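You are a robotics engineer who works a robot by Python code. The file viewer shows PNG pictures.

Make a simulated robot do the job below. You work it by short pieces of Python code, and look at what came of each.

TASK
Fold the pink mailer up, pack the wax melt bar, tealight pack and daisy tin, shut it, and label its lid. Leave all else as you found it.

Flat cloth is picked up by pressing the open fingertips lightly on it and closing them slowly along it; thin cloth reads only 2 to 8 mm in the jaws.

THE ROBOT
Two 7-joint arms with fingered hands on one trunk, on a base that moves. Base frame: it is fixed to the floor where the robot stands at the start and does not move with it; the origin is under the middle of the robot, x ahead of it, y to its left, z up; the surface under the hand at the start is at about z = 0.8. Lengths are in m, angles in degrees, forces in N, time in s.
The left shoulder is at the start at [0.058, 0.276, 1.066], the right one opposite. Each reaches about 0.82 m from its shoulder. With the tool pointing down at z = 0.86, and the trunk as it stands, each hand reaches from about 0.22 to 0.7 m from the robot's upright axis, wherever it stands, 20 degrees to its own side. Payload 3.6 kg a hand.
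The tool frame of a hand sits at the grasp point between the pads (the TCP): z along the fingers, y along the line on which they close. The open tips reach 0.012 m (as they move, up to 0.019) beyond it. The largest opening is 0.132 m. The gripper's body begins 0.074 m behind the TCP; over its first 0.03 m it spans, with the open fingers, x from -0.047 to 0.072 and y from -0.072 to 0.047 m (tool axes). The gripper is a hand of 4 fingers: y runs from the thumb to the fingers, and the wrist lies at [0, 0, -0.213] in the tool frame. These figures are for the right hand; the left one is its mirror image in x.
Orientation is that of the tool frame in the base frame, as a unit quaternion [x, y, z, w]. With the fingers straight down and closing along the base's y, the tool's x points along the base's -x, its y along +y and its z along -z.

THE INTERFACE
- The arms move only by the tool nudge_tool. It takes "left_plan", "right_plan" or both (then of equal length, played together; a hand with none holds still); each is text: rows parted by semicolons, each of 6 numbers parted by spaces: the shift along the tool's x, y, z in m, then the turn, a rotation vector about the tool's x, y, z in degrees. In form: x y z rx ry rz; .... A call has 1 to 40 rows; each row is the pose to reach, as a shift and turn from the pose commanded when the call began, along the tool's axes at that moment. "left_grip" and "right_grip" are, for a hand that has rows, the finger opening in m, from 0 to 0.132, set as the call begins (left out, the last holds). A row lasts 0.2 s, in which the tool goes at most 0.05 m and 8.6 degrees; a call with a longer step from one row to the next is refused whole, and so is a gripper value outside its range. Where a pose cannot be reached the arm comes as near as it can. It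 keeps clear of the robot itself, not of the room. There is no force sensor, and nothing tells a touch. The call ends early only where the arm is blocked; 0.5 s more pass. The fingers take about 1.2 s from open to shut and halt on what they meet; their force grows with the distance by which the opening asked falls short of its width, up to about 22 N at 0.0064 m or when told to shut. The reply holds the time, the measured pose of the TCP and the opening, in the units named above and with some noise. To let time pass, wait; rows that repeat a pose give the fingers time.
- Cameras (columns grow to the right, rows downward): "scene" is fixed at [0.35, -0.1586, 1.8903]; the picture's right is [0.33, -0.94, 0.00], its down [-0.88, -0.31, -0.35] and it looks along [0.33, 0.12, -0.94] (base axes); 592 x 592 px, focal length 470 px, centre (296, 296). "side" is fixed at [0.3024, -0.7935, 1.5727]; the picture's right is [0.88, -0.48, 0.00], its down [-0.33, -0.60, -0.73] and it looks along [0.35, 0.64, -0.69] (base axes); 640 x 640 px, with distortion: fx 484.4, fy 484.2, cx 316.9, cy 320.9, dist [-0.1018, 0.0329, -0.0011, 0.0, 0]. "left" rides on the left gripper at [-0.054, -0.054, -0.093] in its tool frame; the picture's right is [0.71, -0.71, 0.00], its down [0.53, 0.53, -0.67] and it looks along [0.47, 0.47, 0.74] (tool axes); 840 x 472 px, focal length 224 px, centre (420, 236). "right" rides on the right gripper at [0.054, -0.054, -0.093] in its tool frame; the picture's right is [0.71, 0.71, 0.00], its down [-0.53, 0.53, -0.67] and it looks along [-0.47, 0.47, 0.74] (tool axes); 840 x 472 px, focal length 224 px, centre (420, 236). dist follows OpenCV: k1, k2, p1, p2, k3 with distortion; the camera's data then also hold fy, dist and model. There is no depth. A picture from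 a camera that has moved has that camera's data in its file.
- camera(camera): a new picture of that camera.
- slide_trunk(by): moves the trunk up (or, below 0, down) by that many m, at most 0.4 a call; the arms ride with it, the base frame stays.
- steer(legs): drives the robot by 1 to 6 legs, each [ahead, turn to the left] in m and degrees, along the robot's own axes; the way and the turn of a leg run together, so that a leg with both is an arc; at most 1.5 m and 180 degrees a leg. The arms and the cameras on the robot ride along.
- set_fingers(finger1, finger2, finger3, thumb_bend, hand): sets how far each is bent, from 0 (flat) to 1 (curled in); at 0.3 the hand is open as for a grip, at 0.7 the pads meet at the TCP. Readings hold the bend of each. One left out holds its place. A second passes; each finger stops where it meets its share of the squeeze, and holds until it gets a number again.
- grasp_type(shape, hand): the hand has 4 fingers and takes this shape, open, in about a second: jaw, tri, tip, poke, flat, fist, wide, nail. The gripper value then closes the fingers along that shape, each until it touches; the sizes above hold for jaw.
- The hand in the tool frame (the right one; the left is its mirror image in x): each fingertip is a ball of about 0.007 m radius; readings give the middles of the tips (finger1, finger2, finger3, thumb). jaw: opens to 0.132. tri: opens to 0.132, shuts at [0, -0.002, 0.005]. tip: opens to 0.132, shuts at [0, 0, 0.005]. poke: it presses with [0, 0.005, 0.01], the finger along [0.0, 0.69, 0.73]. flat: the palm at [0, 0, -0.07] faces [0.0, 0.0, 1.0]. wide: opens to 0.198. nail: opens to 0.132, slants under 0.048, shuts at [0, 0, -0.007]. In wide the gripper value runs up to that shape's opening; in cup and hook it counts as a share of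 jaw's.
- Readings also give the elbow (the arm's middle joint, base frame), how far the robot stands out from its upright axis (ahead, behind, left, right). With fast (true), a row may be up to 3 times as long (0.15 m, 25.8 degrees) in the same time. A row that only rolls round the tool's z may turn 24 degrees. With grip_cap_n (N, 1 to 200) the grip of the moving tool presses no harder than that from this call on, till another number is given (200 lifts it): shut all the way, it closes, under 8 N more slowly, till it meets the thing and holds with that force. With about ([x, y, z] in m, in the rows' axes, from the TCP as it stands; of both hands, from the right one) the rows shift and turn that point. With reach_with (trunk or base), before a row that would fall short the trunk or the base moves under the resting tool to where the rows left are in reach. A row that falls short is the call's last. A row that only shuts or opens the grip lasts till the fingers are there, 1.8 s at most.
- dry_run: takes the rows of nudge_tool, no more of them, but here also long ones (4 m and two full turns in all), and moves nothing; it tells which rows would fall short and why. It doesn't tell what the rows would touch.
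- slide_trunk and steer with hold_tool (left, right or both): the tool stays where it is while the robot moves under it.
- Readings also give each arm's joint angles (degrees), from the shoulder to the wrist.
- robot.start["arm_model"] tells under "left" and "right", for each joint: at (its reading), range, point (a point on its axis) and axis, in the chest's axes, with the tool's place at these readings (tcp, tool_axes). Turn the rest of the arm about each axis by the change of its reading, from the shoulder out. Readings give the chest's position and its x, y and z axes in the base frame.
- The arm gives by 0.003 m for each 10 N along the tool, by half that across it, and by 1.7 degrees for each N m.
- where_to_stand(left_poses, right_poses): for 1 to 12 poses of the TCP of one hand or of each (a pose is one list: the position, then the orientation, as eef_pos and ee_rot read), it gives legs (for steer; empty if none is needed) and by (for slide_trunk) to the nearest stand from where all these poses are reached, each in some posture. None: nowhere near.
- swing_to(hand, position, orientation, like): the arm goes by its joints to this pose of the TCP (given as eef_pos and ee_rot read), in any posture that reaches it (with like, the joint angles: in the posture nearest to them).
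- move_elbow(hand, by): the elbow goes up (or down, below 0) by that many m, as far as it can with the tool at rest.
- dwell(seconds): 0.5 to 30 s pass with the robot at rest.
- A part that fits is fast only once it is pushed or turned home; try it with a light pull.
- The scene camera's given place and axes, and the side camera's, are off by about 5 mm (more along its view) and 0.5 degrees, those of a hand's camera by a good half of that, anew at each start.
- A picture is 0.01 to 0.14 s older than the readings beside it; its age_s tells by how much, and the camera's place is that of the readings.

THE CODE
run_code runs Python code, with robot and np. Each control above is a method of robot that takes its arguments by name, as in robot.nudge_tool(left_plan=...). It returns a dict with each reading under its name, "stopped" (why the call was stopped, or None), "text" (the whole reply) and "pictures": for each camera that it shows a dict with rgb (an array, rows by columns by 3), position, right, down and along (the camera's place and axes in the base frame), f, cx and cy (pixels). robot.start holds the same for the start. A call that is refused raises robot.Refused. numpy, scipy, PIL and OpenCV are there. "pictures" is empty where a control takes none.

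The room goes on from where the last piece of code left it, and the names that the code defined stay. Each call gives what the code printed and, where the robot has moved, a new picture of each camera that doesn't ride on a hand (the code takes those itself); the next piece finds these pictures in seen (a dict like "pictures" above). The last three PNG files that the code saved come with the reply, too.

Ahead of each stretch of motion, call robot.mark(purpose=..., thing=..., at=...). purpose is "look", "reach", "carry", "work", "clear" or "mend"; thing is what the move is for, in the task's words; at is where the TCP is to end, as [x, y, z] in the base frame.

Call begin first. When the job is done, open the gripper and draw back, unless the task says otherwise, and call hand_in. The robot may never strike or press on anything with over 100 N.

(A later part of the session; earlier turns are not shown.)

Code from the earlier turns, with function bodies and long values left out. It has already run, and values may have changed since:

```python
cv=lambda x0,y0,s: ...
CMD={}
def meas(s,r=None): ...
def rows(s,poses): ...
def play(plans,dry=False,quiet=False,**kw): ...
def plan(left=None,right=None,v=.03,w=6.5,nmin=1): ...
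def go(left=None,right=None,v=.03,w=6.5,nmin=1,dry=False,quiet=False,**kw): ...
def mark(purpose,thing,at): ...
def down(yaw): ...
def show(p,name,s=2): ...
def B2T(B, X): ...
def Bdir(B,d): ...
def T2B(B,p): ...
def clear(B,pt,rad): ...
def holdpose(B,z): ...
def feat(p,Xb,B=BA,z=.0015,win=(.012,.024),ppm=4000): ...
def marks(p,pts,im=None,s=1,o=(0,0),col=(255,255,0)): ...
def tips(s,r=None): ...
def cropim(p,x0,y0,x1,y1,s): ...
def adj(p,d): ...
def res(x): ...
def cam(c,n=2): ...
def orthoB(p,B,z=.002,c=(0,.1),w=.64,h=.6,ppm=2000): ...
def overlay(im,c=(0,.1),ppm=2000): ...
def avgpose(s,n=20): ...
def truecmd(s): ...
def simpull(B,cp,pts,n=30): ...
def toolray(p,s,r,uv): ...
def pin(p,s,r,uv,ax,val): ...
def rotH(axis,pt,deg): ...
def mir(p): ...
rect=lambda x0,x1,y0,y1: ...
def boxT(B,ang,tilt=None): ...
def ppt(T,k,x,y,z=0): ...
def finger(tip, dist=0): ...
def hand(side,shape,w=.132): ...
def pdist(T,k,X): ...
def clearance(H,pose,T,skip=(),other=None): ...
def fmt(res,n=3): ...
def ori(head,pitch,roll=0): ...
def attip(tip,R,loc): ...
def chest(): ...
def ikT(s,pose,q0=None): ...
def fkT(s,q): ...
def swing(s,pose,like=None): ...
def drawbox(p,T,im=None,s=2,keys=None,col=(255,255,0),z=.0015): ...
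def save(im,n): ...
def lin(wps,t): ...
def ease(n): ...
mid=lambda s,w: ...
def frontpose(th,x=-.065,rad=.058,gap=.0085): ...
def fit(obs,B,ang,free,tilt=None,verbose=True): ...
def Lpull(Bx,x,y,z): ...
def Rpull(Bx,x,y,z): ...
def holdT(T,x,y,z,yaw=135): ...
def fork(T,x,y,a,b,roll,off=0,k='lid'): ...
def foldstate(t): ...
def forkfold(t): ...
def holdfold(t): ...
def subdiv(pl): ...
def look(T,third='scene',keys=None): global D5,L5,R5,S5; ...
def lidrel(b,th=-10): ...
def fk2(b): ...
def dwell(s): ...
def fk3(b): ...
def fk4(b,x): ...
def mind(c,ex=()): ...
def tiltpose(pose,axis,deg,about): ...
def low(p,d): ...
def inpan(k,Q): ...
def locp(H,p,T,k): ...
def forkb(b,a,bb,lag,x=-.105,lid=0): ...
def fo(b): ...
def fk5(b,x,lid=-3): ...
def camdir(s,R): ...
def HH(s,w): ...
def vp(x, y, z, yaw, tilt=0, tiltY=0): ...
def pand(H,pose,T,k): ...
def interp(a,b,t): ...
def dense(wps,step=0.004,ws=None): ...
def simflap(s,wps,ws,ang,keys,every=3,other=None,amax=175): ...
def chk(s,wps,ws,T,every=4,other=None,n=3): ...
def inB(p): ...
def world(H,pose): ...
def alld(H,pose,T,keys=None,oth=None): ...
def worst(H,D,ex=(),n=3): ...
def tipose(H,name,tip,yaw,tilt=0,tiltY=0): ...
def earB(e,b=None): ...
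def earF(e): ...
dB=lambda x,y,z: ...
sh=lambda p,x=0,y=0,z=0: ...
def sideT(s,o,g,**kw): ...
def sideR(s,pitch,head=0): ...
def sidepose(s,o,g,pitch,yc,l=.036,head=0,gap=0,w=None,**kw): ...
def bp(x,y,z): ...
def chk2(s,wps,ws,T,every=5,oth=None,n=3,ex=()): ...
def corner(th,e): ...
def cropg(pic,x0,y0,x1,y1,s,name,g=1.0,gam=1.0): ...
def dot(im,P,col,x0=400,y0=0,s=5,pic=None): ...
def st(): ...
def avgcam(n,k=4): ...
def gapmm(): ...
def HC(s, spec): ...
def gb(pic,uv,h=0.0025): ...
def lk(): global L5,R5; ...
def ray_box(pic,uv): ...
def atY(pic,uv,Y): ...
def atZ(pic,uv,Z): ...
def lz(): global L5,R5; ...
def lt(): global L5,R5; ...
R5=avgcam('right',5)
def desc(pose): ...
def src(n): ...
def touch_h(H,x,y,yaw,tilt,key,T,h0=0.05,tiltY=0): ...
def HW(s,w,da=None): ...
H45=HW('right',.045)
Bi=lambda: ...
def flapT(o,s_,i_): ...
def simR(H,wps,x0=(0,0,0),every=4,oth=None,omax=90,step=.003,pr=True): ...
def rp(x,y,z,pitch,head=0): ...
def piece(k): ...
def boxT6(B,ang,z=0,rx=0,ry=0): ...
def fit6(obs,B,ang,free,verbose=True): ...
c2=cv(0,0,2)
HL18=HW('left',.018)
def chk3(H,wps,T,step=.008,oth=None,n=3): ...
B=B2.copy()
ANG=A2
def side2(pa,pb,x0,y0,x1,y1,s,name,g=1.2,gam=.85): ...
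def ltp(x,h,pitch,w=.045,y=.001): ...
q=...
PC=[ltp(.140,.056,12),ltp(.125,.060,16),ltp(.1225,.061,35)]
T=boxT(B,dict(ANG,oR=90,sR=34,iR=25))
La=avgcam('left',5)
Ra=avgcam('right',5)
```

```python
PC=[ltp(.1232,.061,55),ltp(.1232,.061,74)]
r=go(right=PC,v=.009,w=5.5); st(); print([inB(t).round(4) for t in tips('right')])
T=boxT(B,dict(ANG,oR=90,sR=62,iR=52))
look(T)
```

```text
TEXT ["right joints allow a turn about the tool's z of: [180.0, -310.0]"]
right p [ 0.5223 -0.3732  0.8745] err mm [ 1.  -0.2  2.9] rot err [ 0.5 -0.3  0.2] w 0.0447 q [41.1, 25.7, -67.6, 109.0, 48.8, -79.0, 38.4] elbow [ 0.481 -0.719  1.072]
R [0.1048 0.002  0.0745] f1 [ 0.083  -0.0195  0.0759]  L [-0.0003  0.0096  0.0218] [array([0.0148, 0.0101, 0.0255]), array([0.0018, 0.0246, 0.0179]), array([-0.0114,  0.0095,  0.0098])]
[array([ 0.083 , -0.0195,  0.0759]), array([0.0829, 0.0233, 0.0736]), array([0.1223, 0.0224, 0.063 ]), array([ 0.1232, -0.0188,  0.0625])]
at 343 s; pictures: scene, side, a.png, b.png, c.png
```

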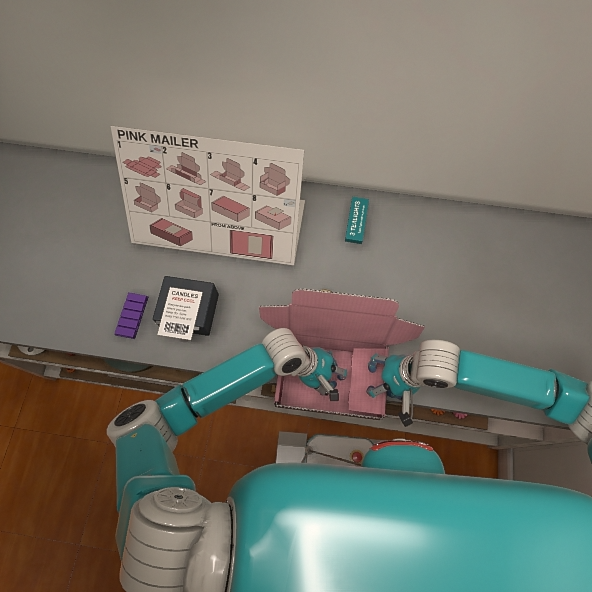

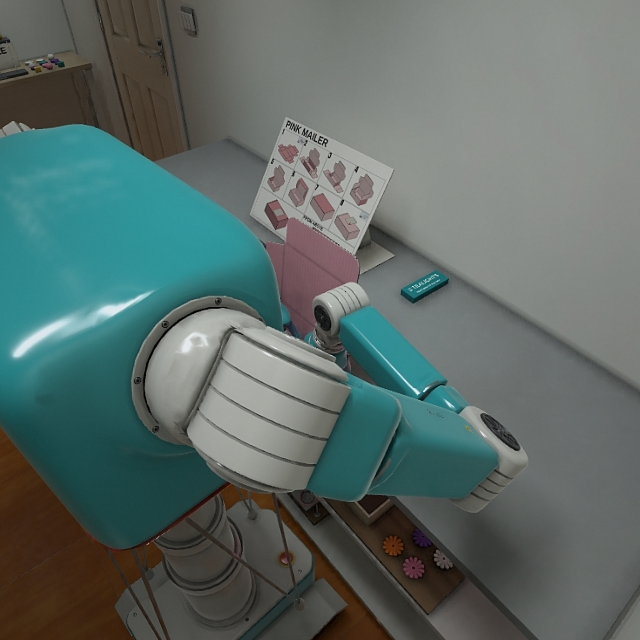

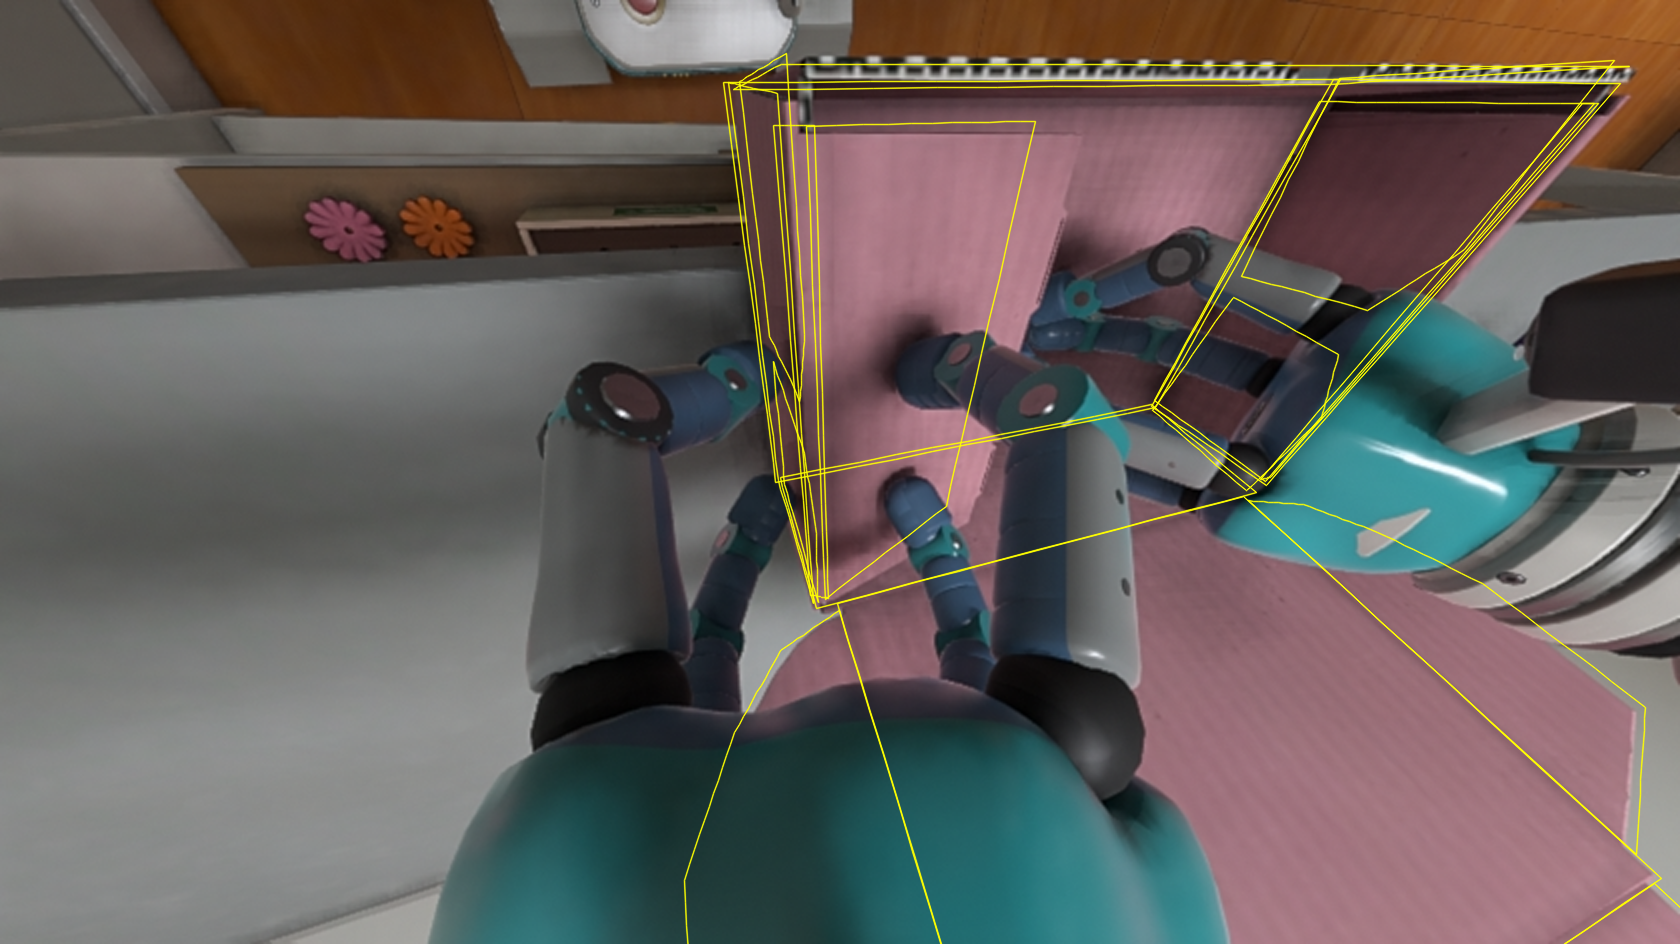

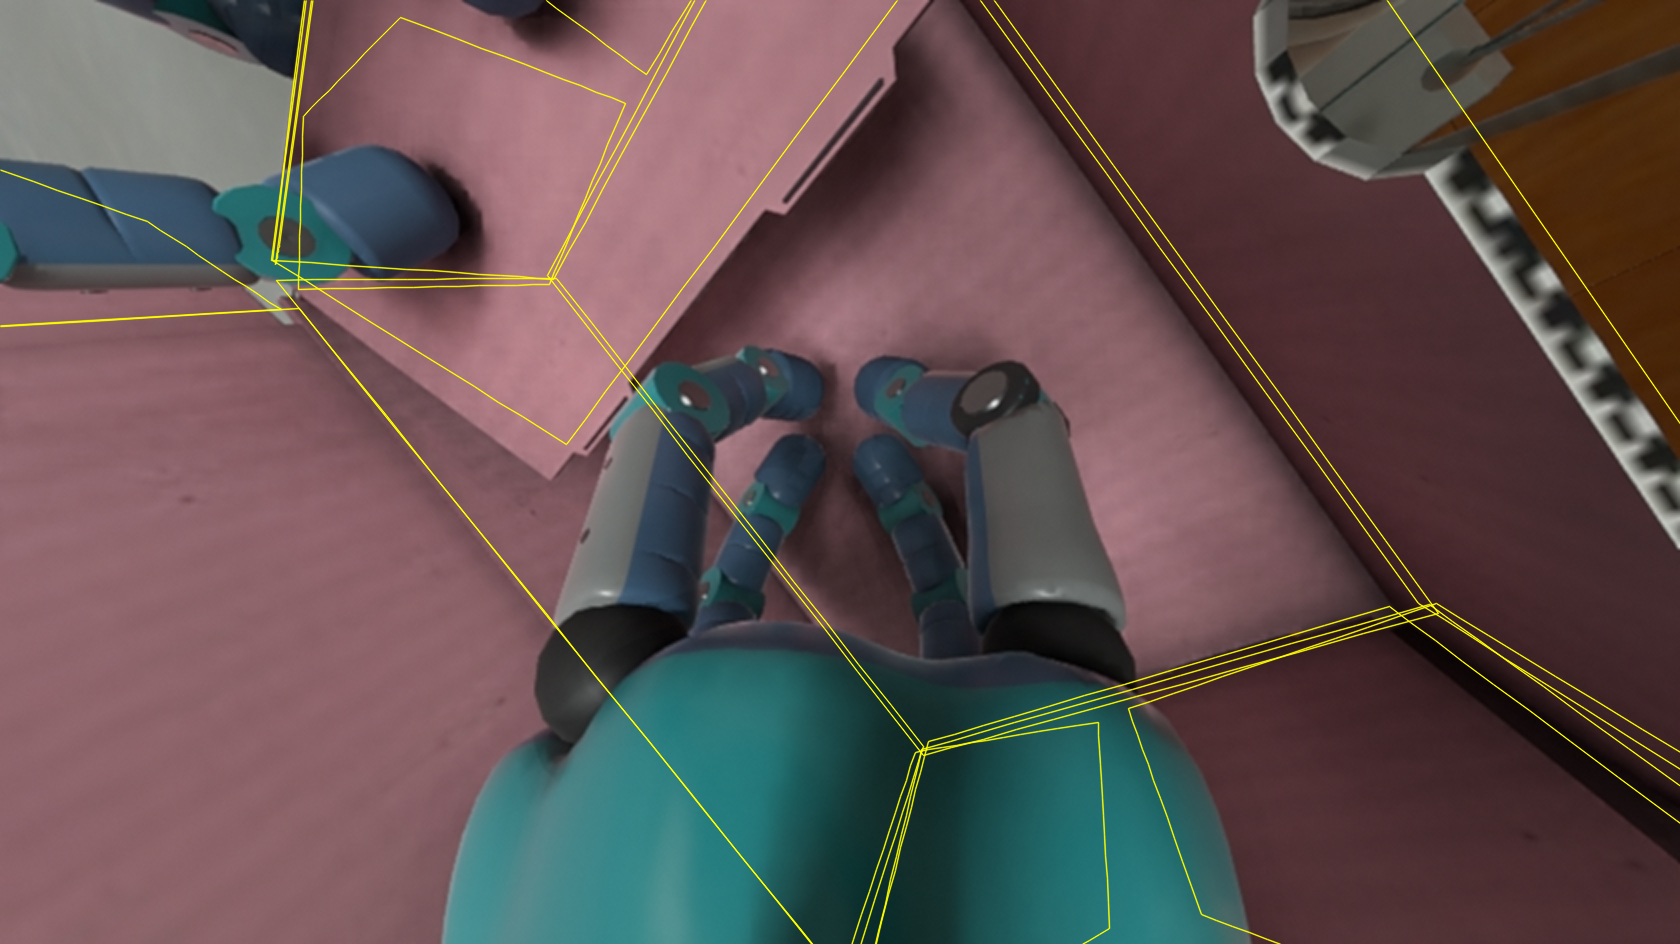

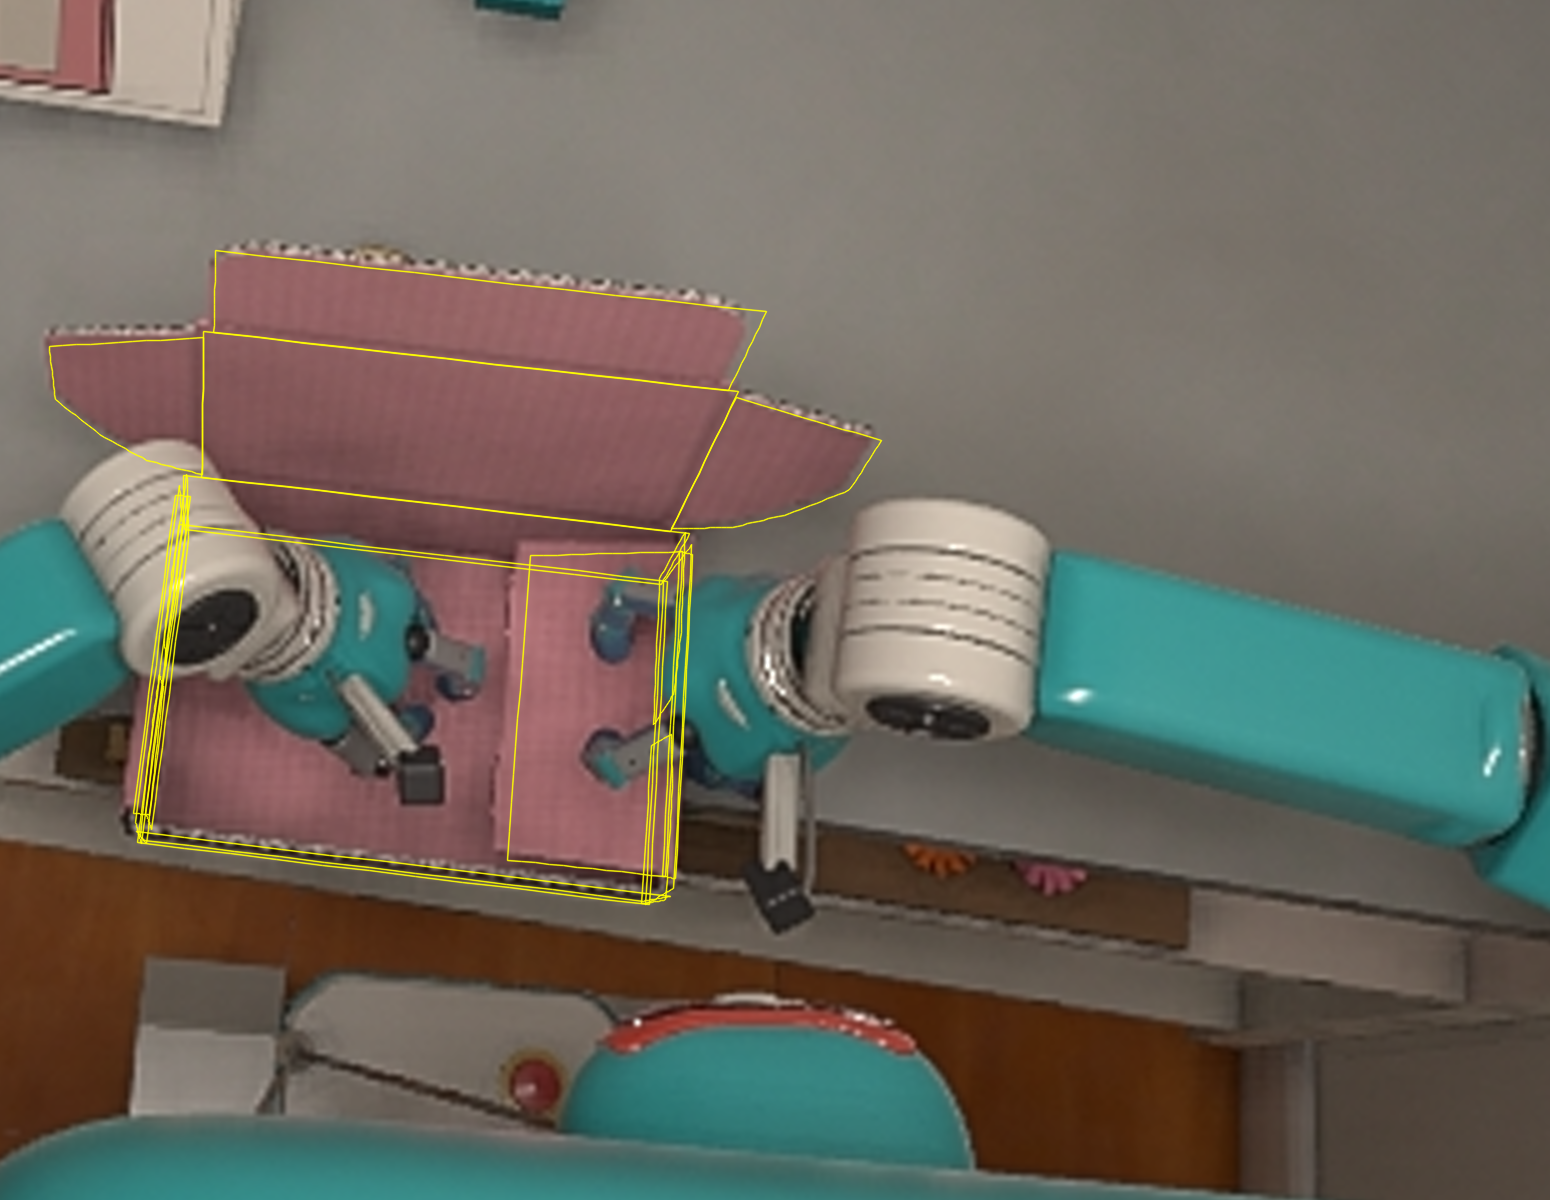

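```python
Ra=avgcam('right',4); La=avgcam('left',4)
cropg(Ra,350,15,560,115,7,'a.png',1.3,.8)
cropg(La,100,0,500,260,4,'b.png',1.4,.8)
cropg(Ra,620,15,840,115,7,'c.png',1.3,.8)
```

```text
at 343 s; pictures: a.png, b.png, c.png
```

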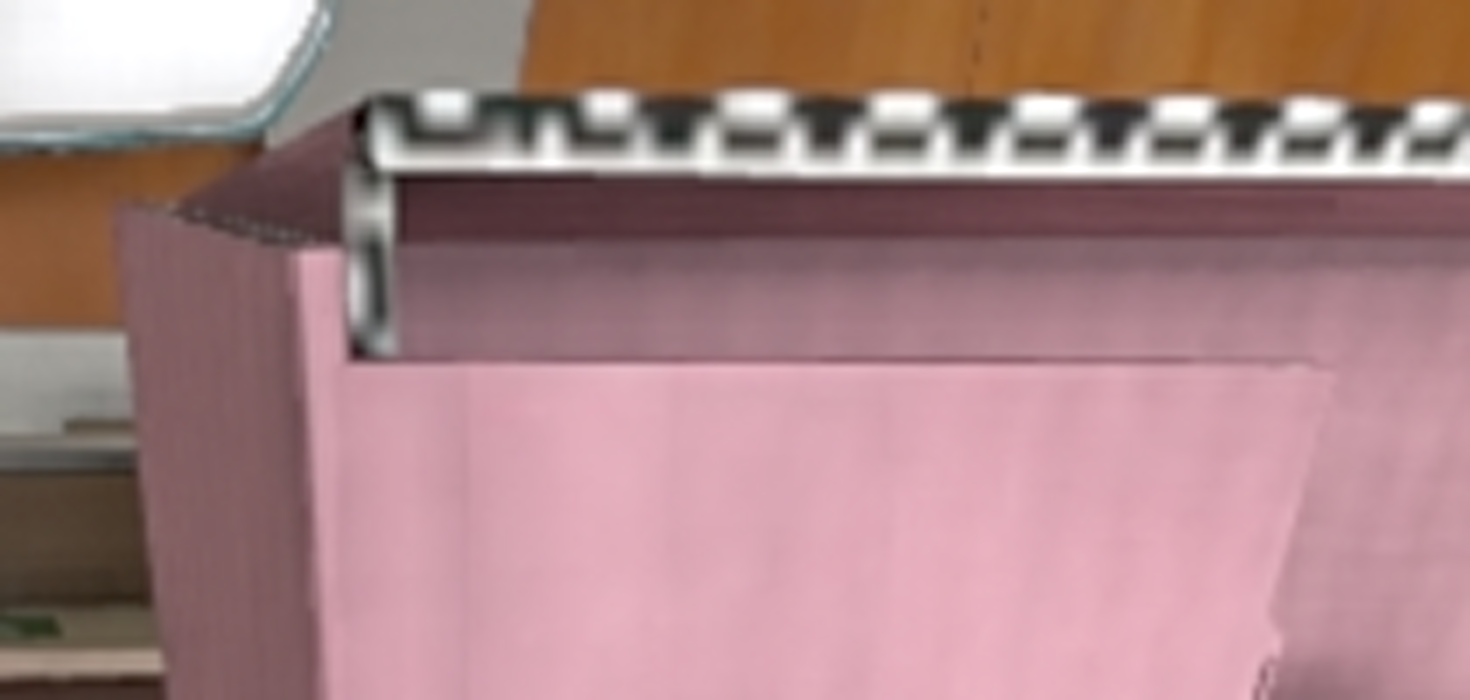

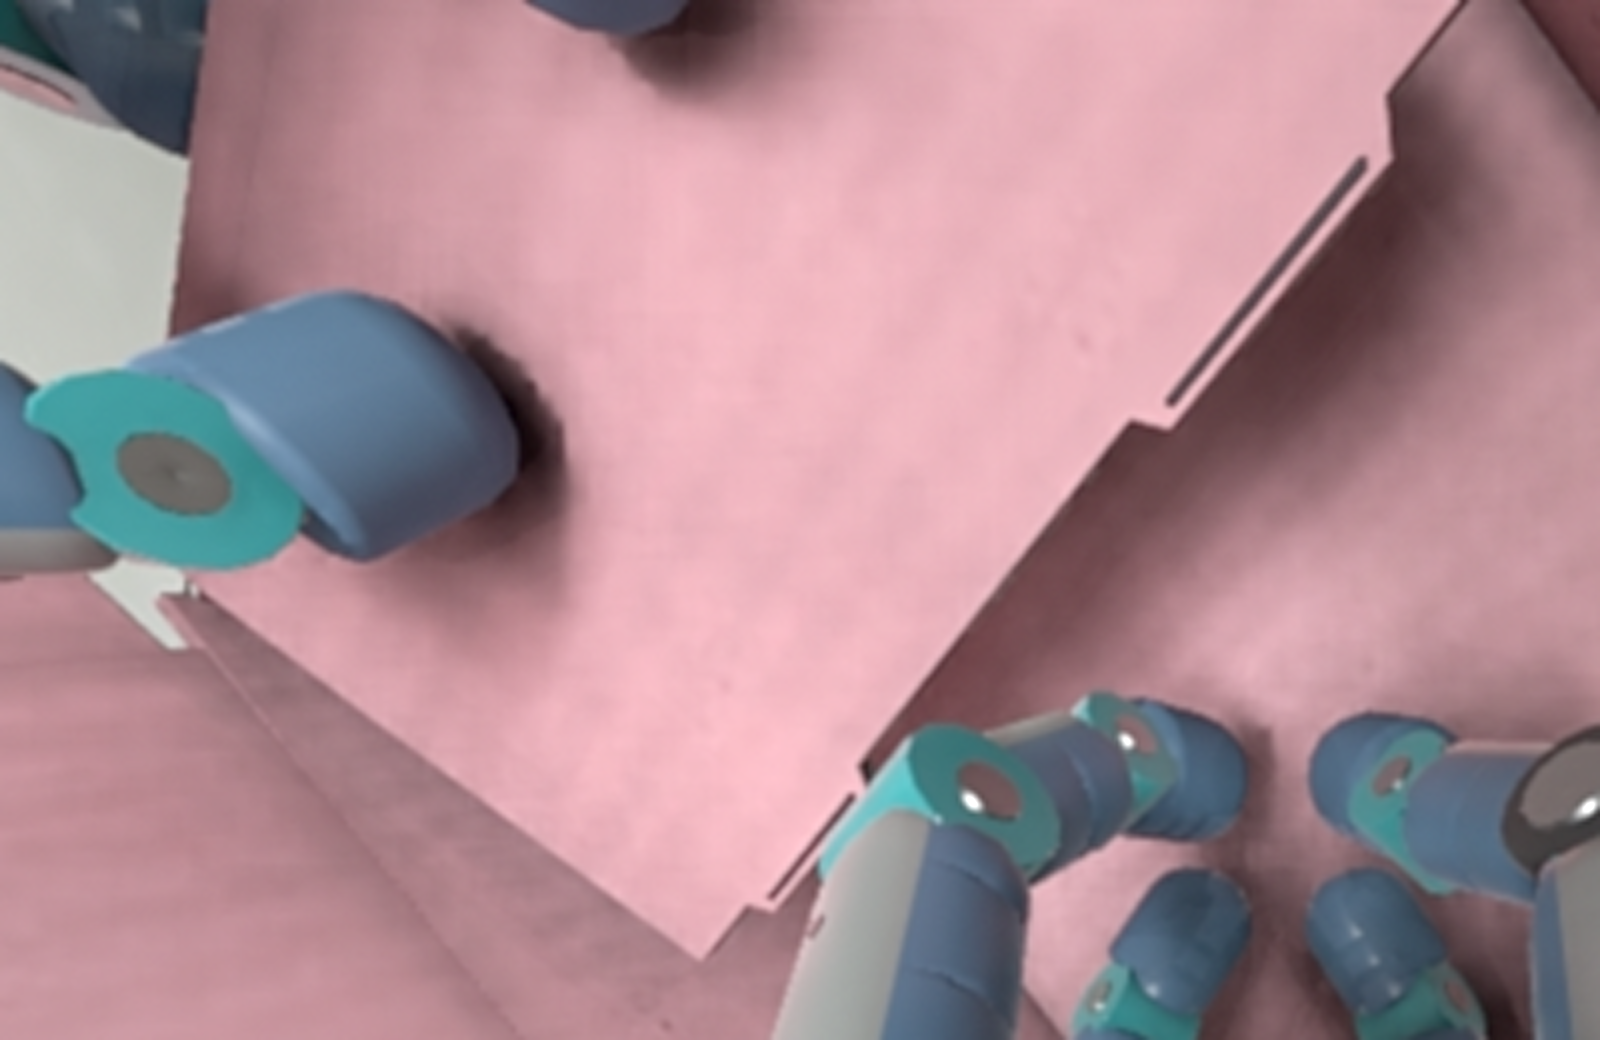

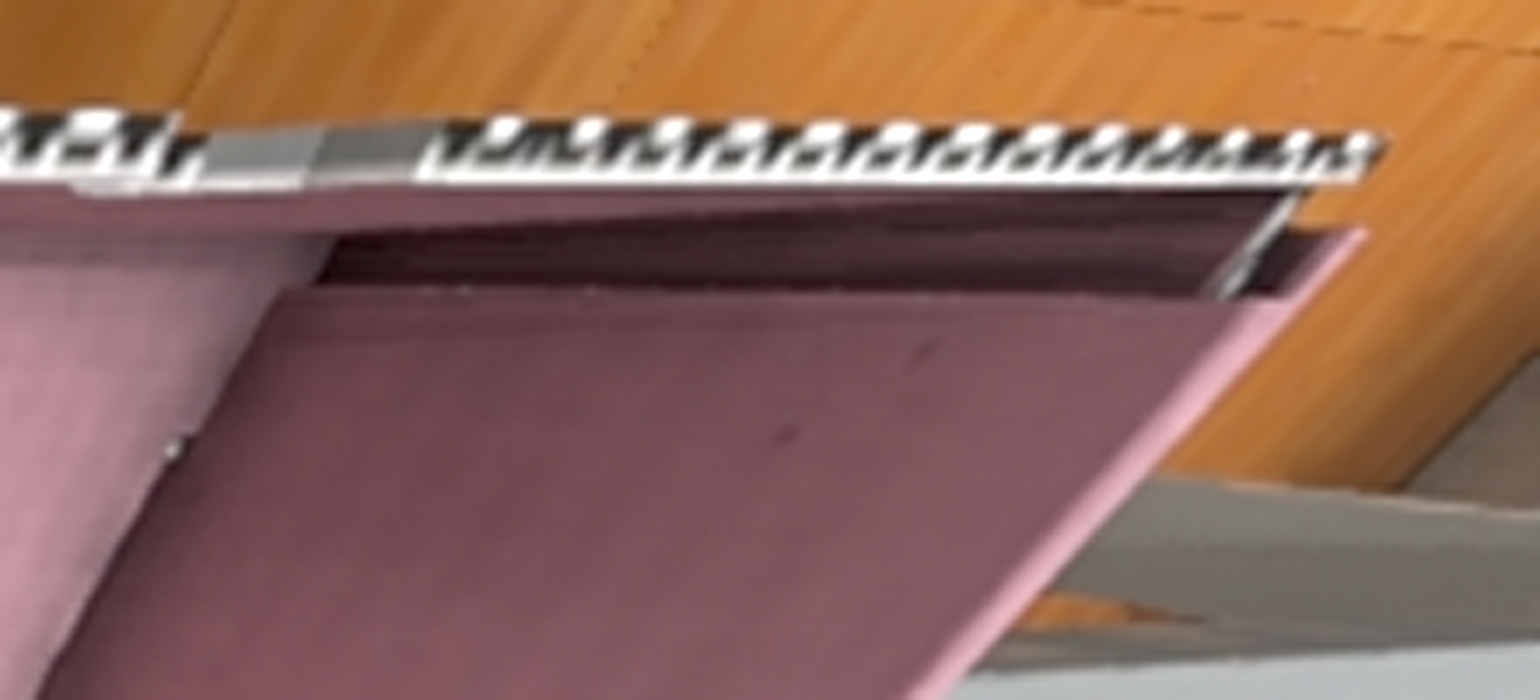

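```python
a7=cv(350,15,7); c7=cv(620,15,7); b4=cv(100,0,4)
ob=[(Ra,'oR',(.115,-.0739,-.00125),a7(120,205)),(Ra,'oR',(.1868,-.0739),a7(322,248)),(Ra,'f',(.1125,-.1447),a7(365,130)),(Ra,'iR',(.262615,-.067388,-.001),a7(1335,370)),(Ra,'iR',(.193245,-.0698655,-.001),a7(470,362)),
(Ra,'f',(-.1125,-.1447),c7(1372,155),.5),(Ra,'oL',(-.1868,-.0739),c7(1345,230),.5),(La,'b',(.1125,.1447),b4(165,595)),(La,'iR',(.262615,.067388,-.001),b4(702,960)),(R5,'oR',(.1868,.0739),c2(824,610))]
B2,A2,E2=fit6(ob,B,dict(ANG,oR=90,sR=62,iR=45),['u','v','h','f','b','oR','sR','iR'])
print(B,B2)
```

```text
{'u': 518.2, 'v': -264.4, 'h': 2.1, 'f': 86.4, 'b': 85.9, 'oR': 90.0, 'sR': 58.4, 'iR': 49.7} res [-0.2  0.4  0.3  0.6  0.2  0.3  0.2 -0.5  0.7  0.7 -0.  -0.6  0.  -0.5  0.4  0.1 -0.1 -0.2 -1.2 -1.9]
[ 0.5169 -0.2686  1.905 ] [ 0.5182 -0.2644  2.0597]
at 343 s; pictures: none, as the robot has not moved
```

```python
B=B2.copy(); ANG.update(f=86.4,b=85,oR=90,sR=50,iR=42)
PD=[ltp(.126,.059,58,y=0),ltp(.1275,.054,38,y=0)]
for p in PD: print(inB(p[0]).round(4))
nest=lambda h,x=.1225,y=0: vp(x,y,h,135,52)
mark('work','top of the right side wall of the pink mailer',nest(.071)[0])
r=go(right=PD,v=.009,w=6); st(); print([inB(t).round(4) for t in tips('right')])
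r=play({'right':[nest(.0755,.1232),nest(.0745,.1228),nest(.073),nest(.072)]},right_grip=.018); st(); print([inB(t).round(4) for t in tips('right')])
T=boxT(B,dict(ANG,oR=90,sR=70,iR=40))
look(T)
```

```text
[ 0.111  -0.      0.0743]
[ 0.1186 -0.      0.0735]
TEXT ["right joints allow a turn about the tool's z of: [200.0, -360.0]"]
right p [ 0.5239 -0.3827  0.8754] err mm [1.5 0.3 1.9] rot err [-0.1  0.1  0.2] w 0.0452 q [25.3, 39.6, -61.1, 108.1, 70.8, -38.7, 5.3] elbow [ 0.409 -0.808  1.057]
R [0.1184 0.0015 0.0754] f1 [ 0.1021 -0.0183  0.0885]  L [0.0037 0.0082 0.0218] [array([0.0188, 0.0086, 0.0255]), array([0.0058, 0.0231, 0.0179]), array([-0.0074,  0.0081,  0.0098])]
[array([ 0.1021, -0.0183,  0.0885]), array([0.1021, 0.0221, 0.0893]), array([0.1275, 0.0226, 0.0558]), array([ 0.1266, -0.0194,  0.0551])]
TEXT ["right joints allow a turn about the tool's z of: [200.0, -360.0]"]
right p [ 0.5243 -0.3876  0.8755] err mm [ 1.7 -0.8  3.5] rot err [ 0.4 -0.2 -0.2] w 0.0202 q [24.9, 40.3, -60.8, 108.3, 71.7, -38.2, 4.3] elbow [ 0.405 -0.811  1.058]
R [0.1234 0.0017 0.0755] f1 [ 0.114  -0.0091  0.0817]  L [0.0038 0.0082 0.0216] [array([0.0189, 0.0086, 0.0253]), array([0.0059, 0.0231, 0.0177]), array([-0.0073,  0.0081,  0.0096])]
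[array([ 0.114 , -0.0091,  0.0817]), array([0.1136, 0.0114, 0.0817]), array([0.1267, 0.0075, 0.0706]), array([ 0.1261, -0.0035,  0.0719])]
at 347 s; pictures: scene, side, a.png, b.png, c.png
```

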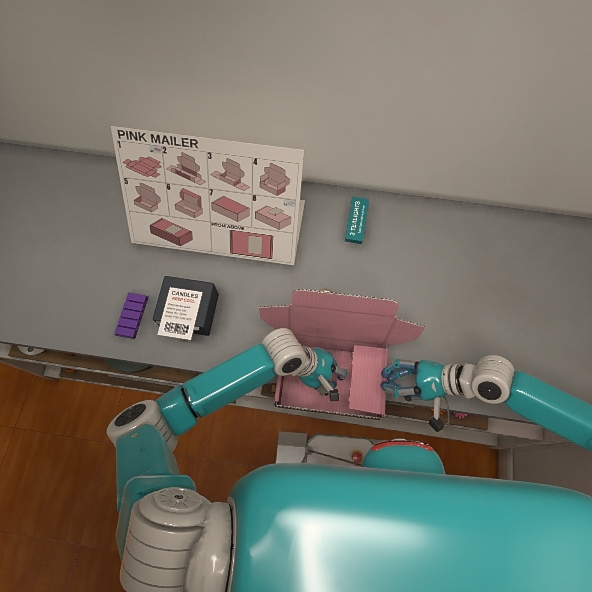

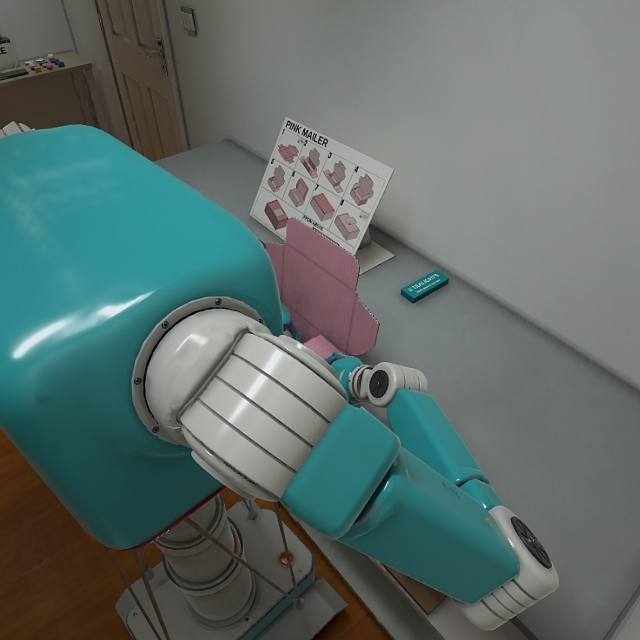

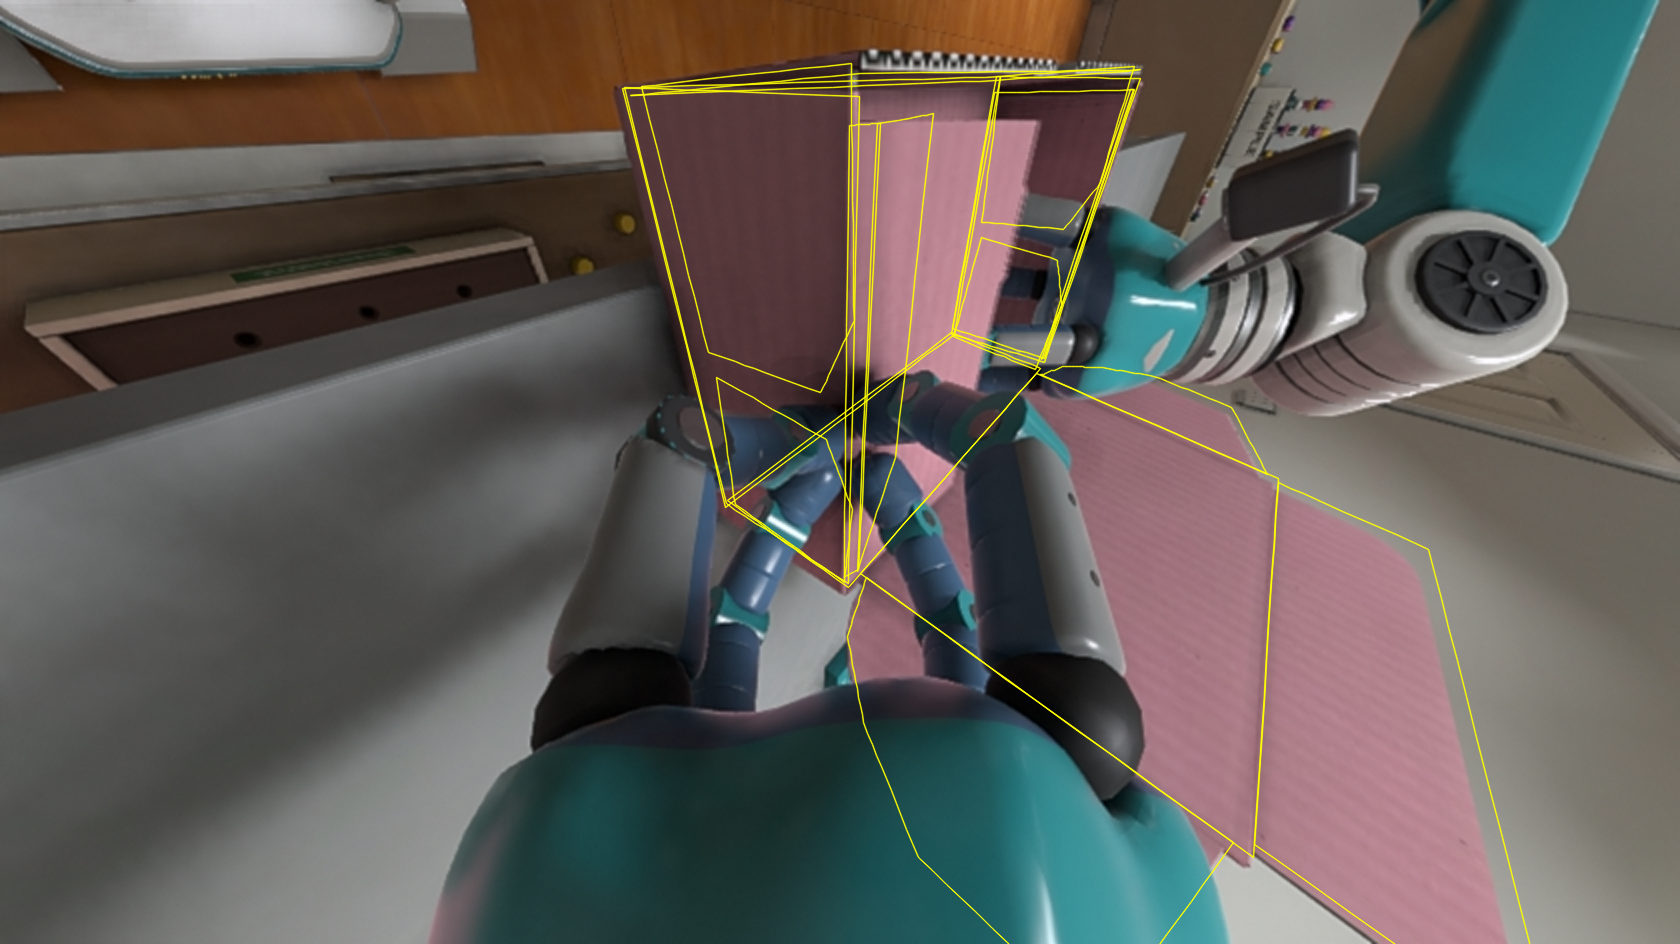

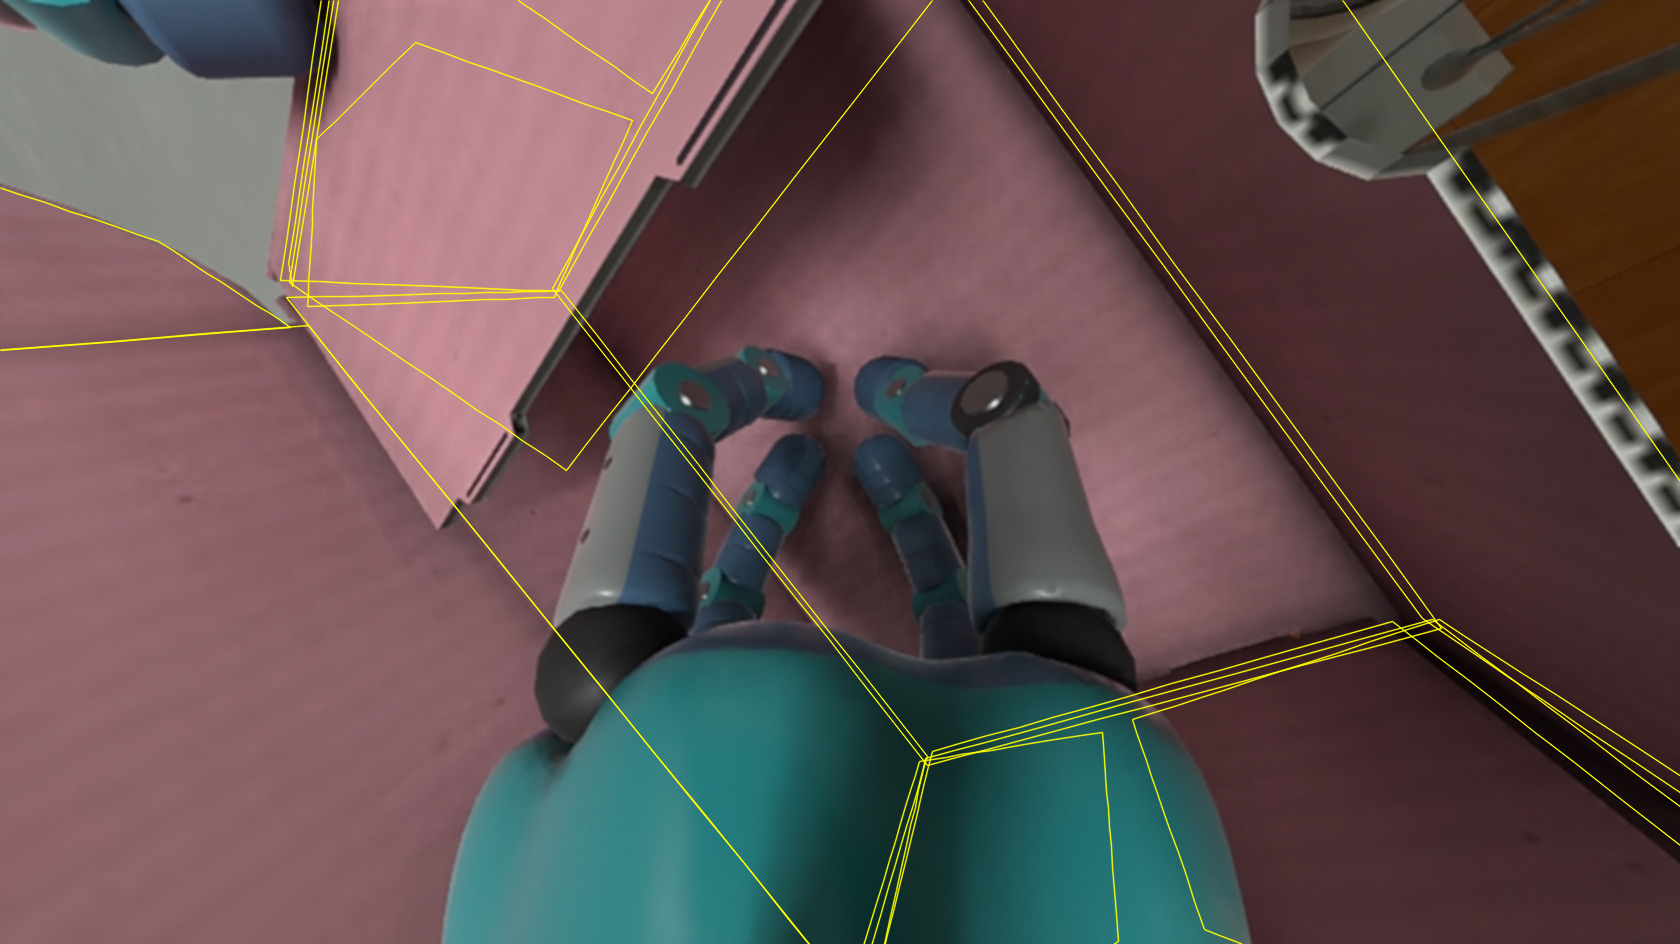

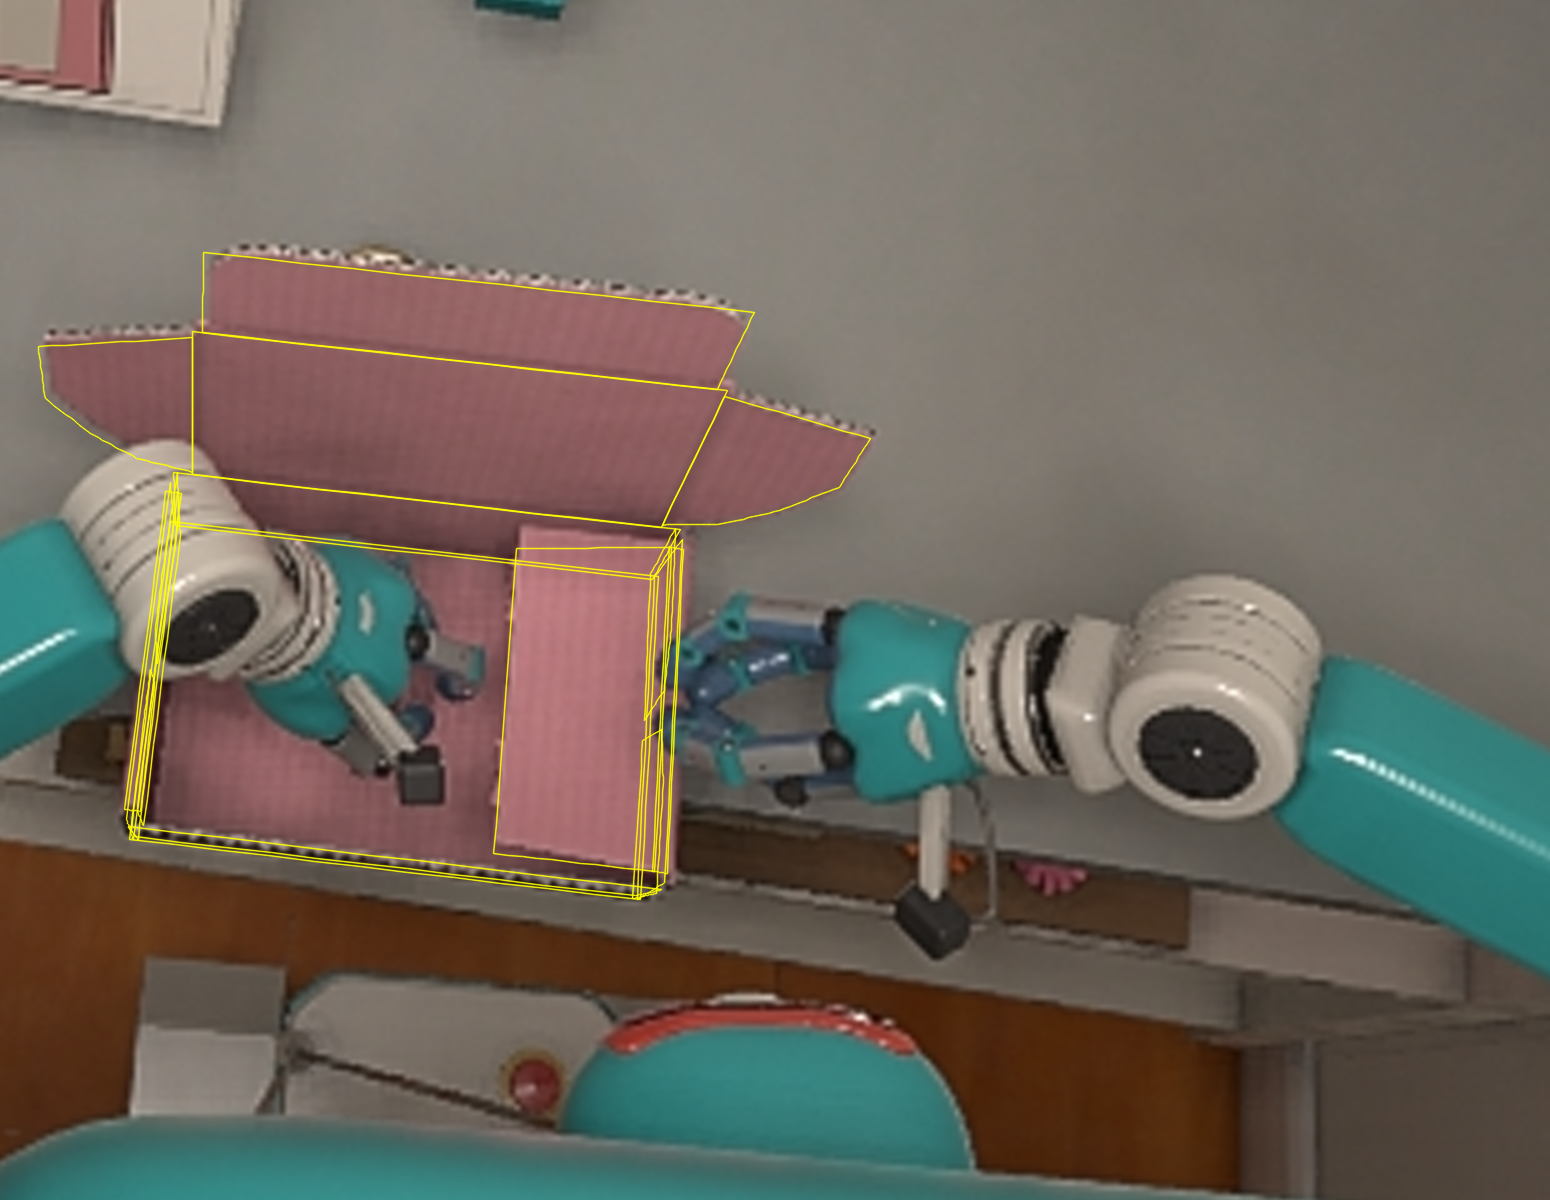

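```python
def rk(name='a.png'):
    global Ra,La
    Ra=avgcam('right',4); La=avgcam('left',4)
    cropg(Ra,295,10,535,130,7,name,1.4,.8)
rk(); cropg(La,90,0,290,200,6,'b.png',1.4,.8); cropg(Ra,370,160,490,310,8,'c.png',1.5,.75)
```

```text
at 347 s; pictures: a.png, b.png, c.png
```

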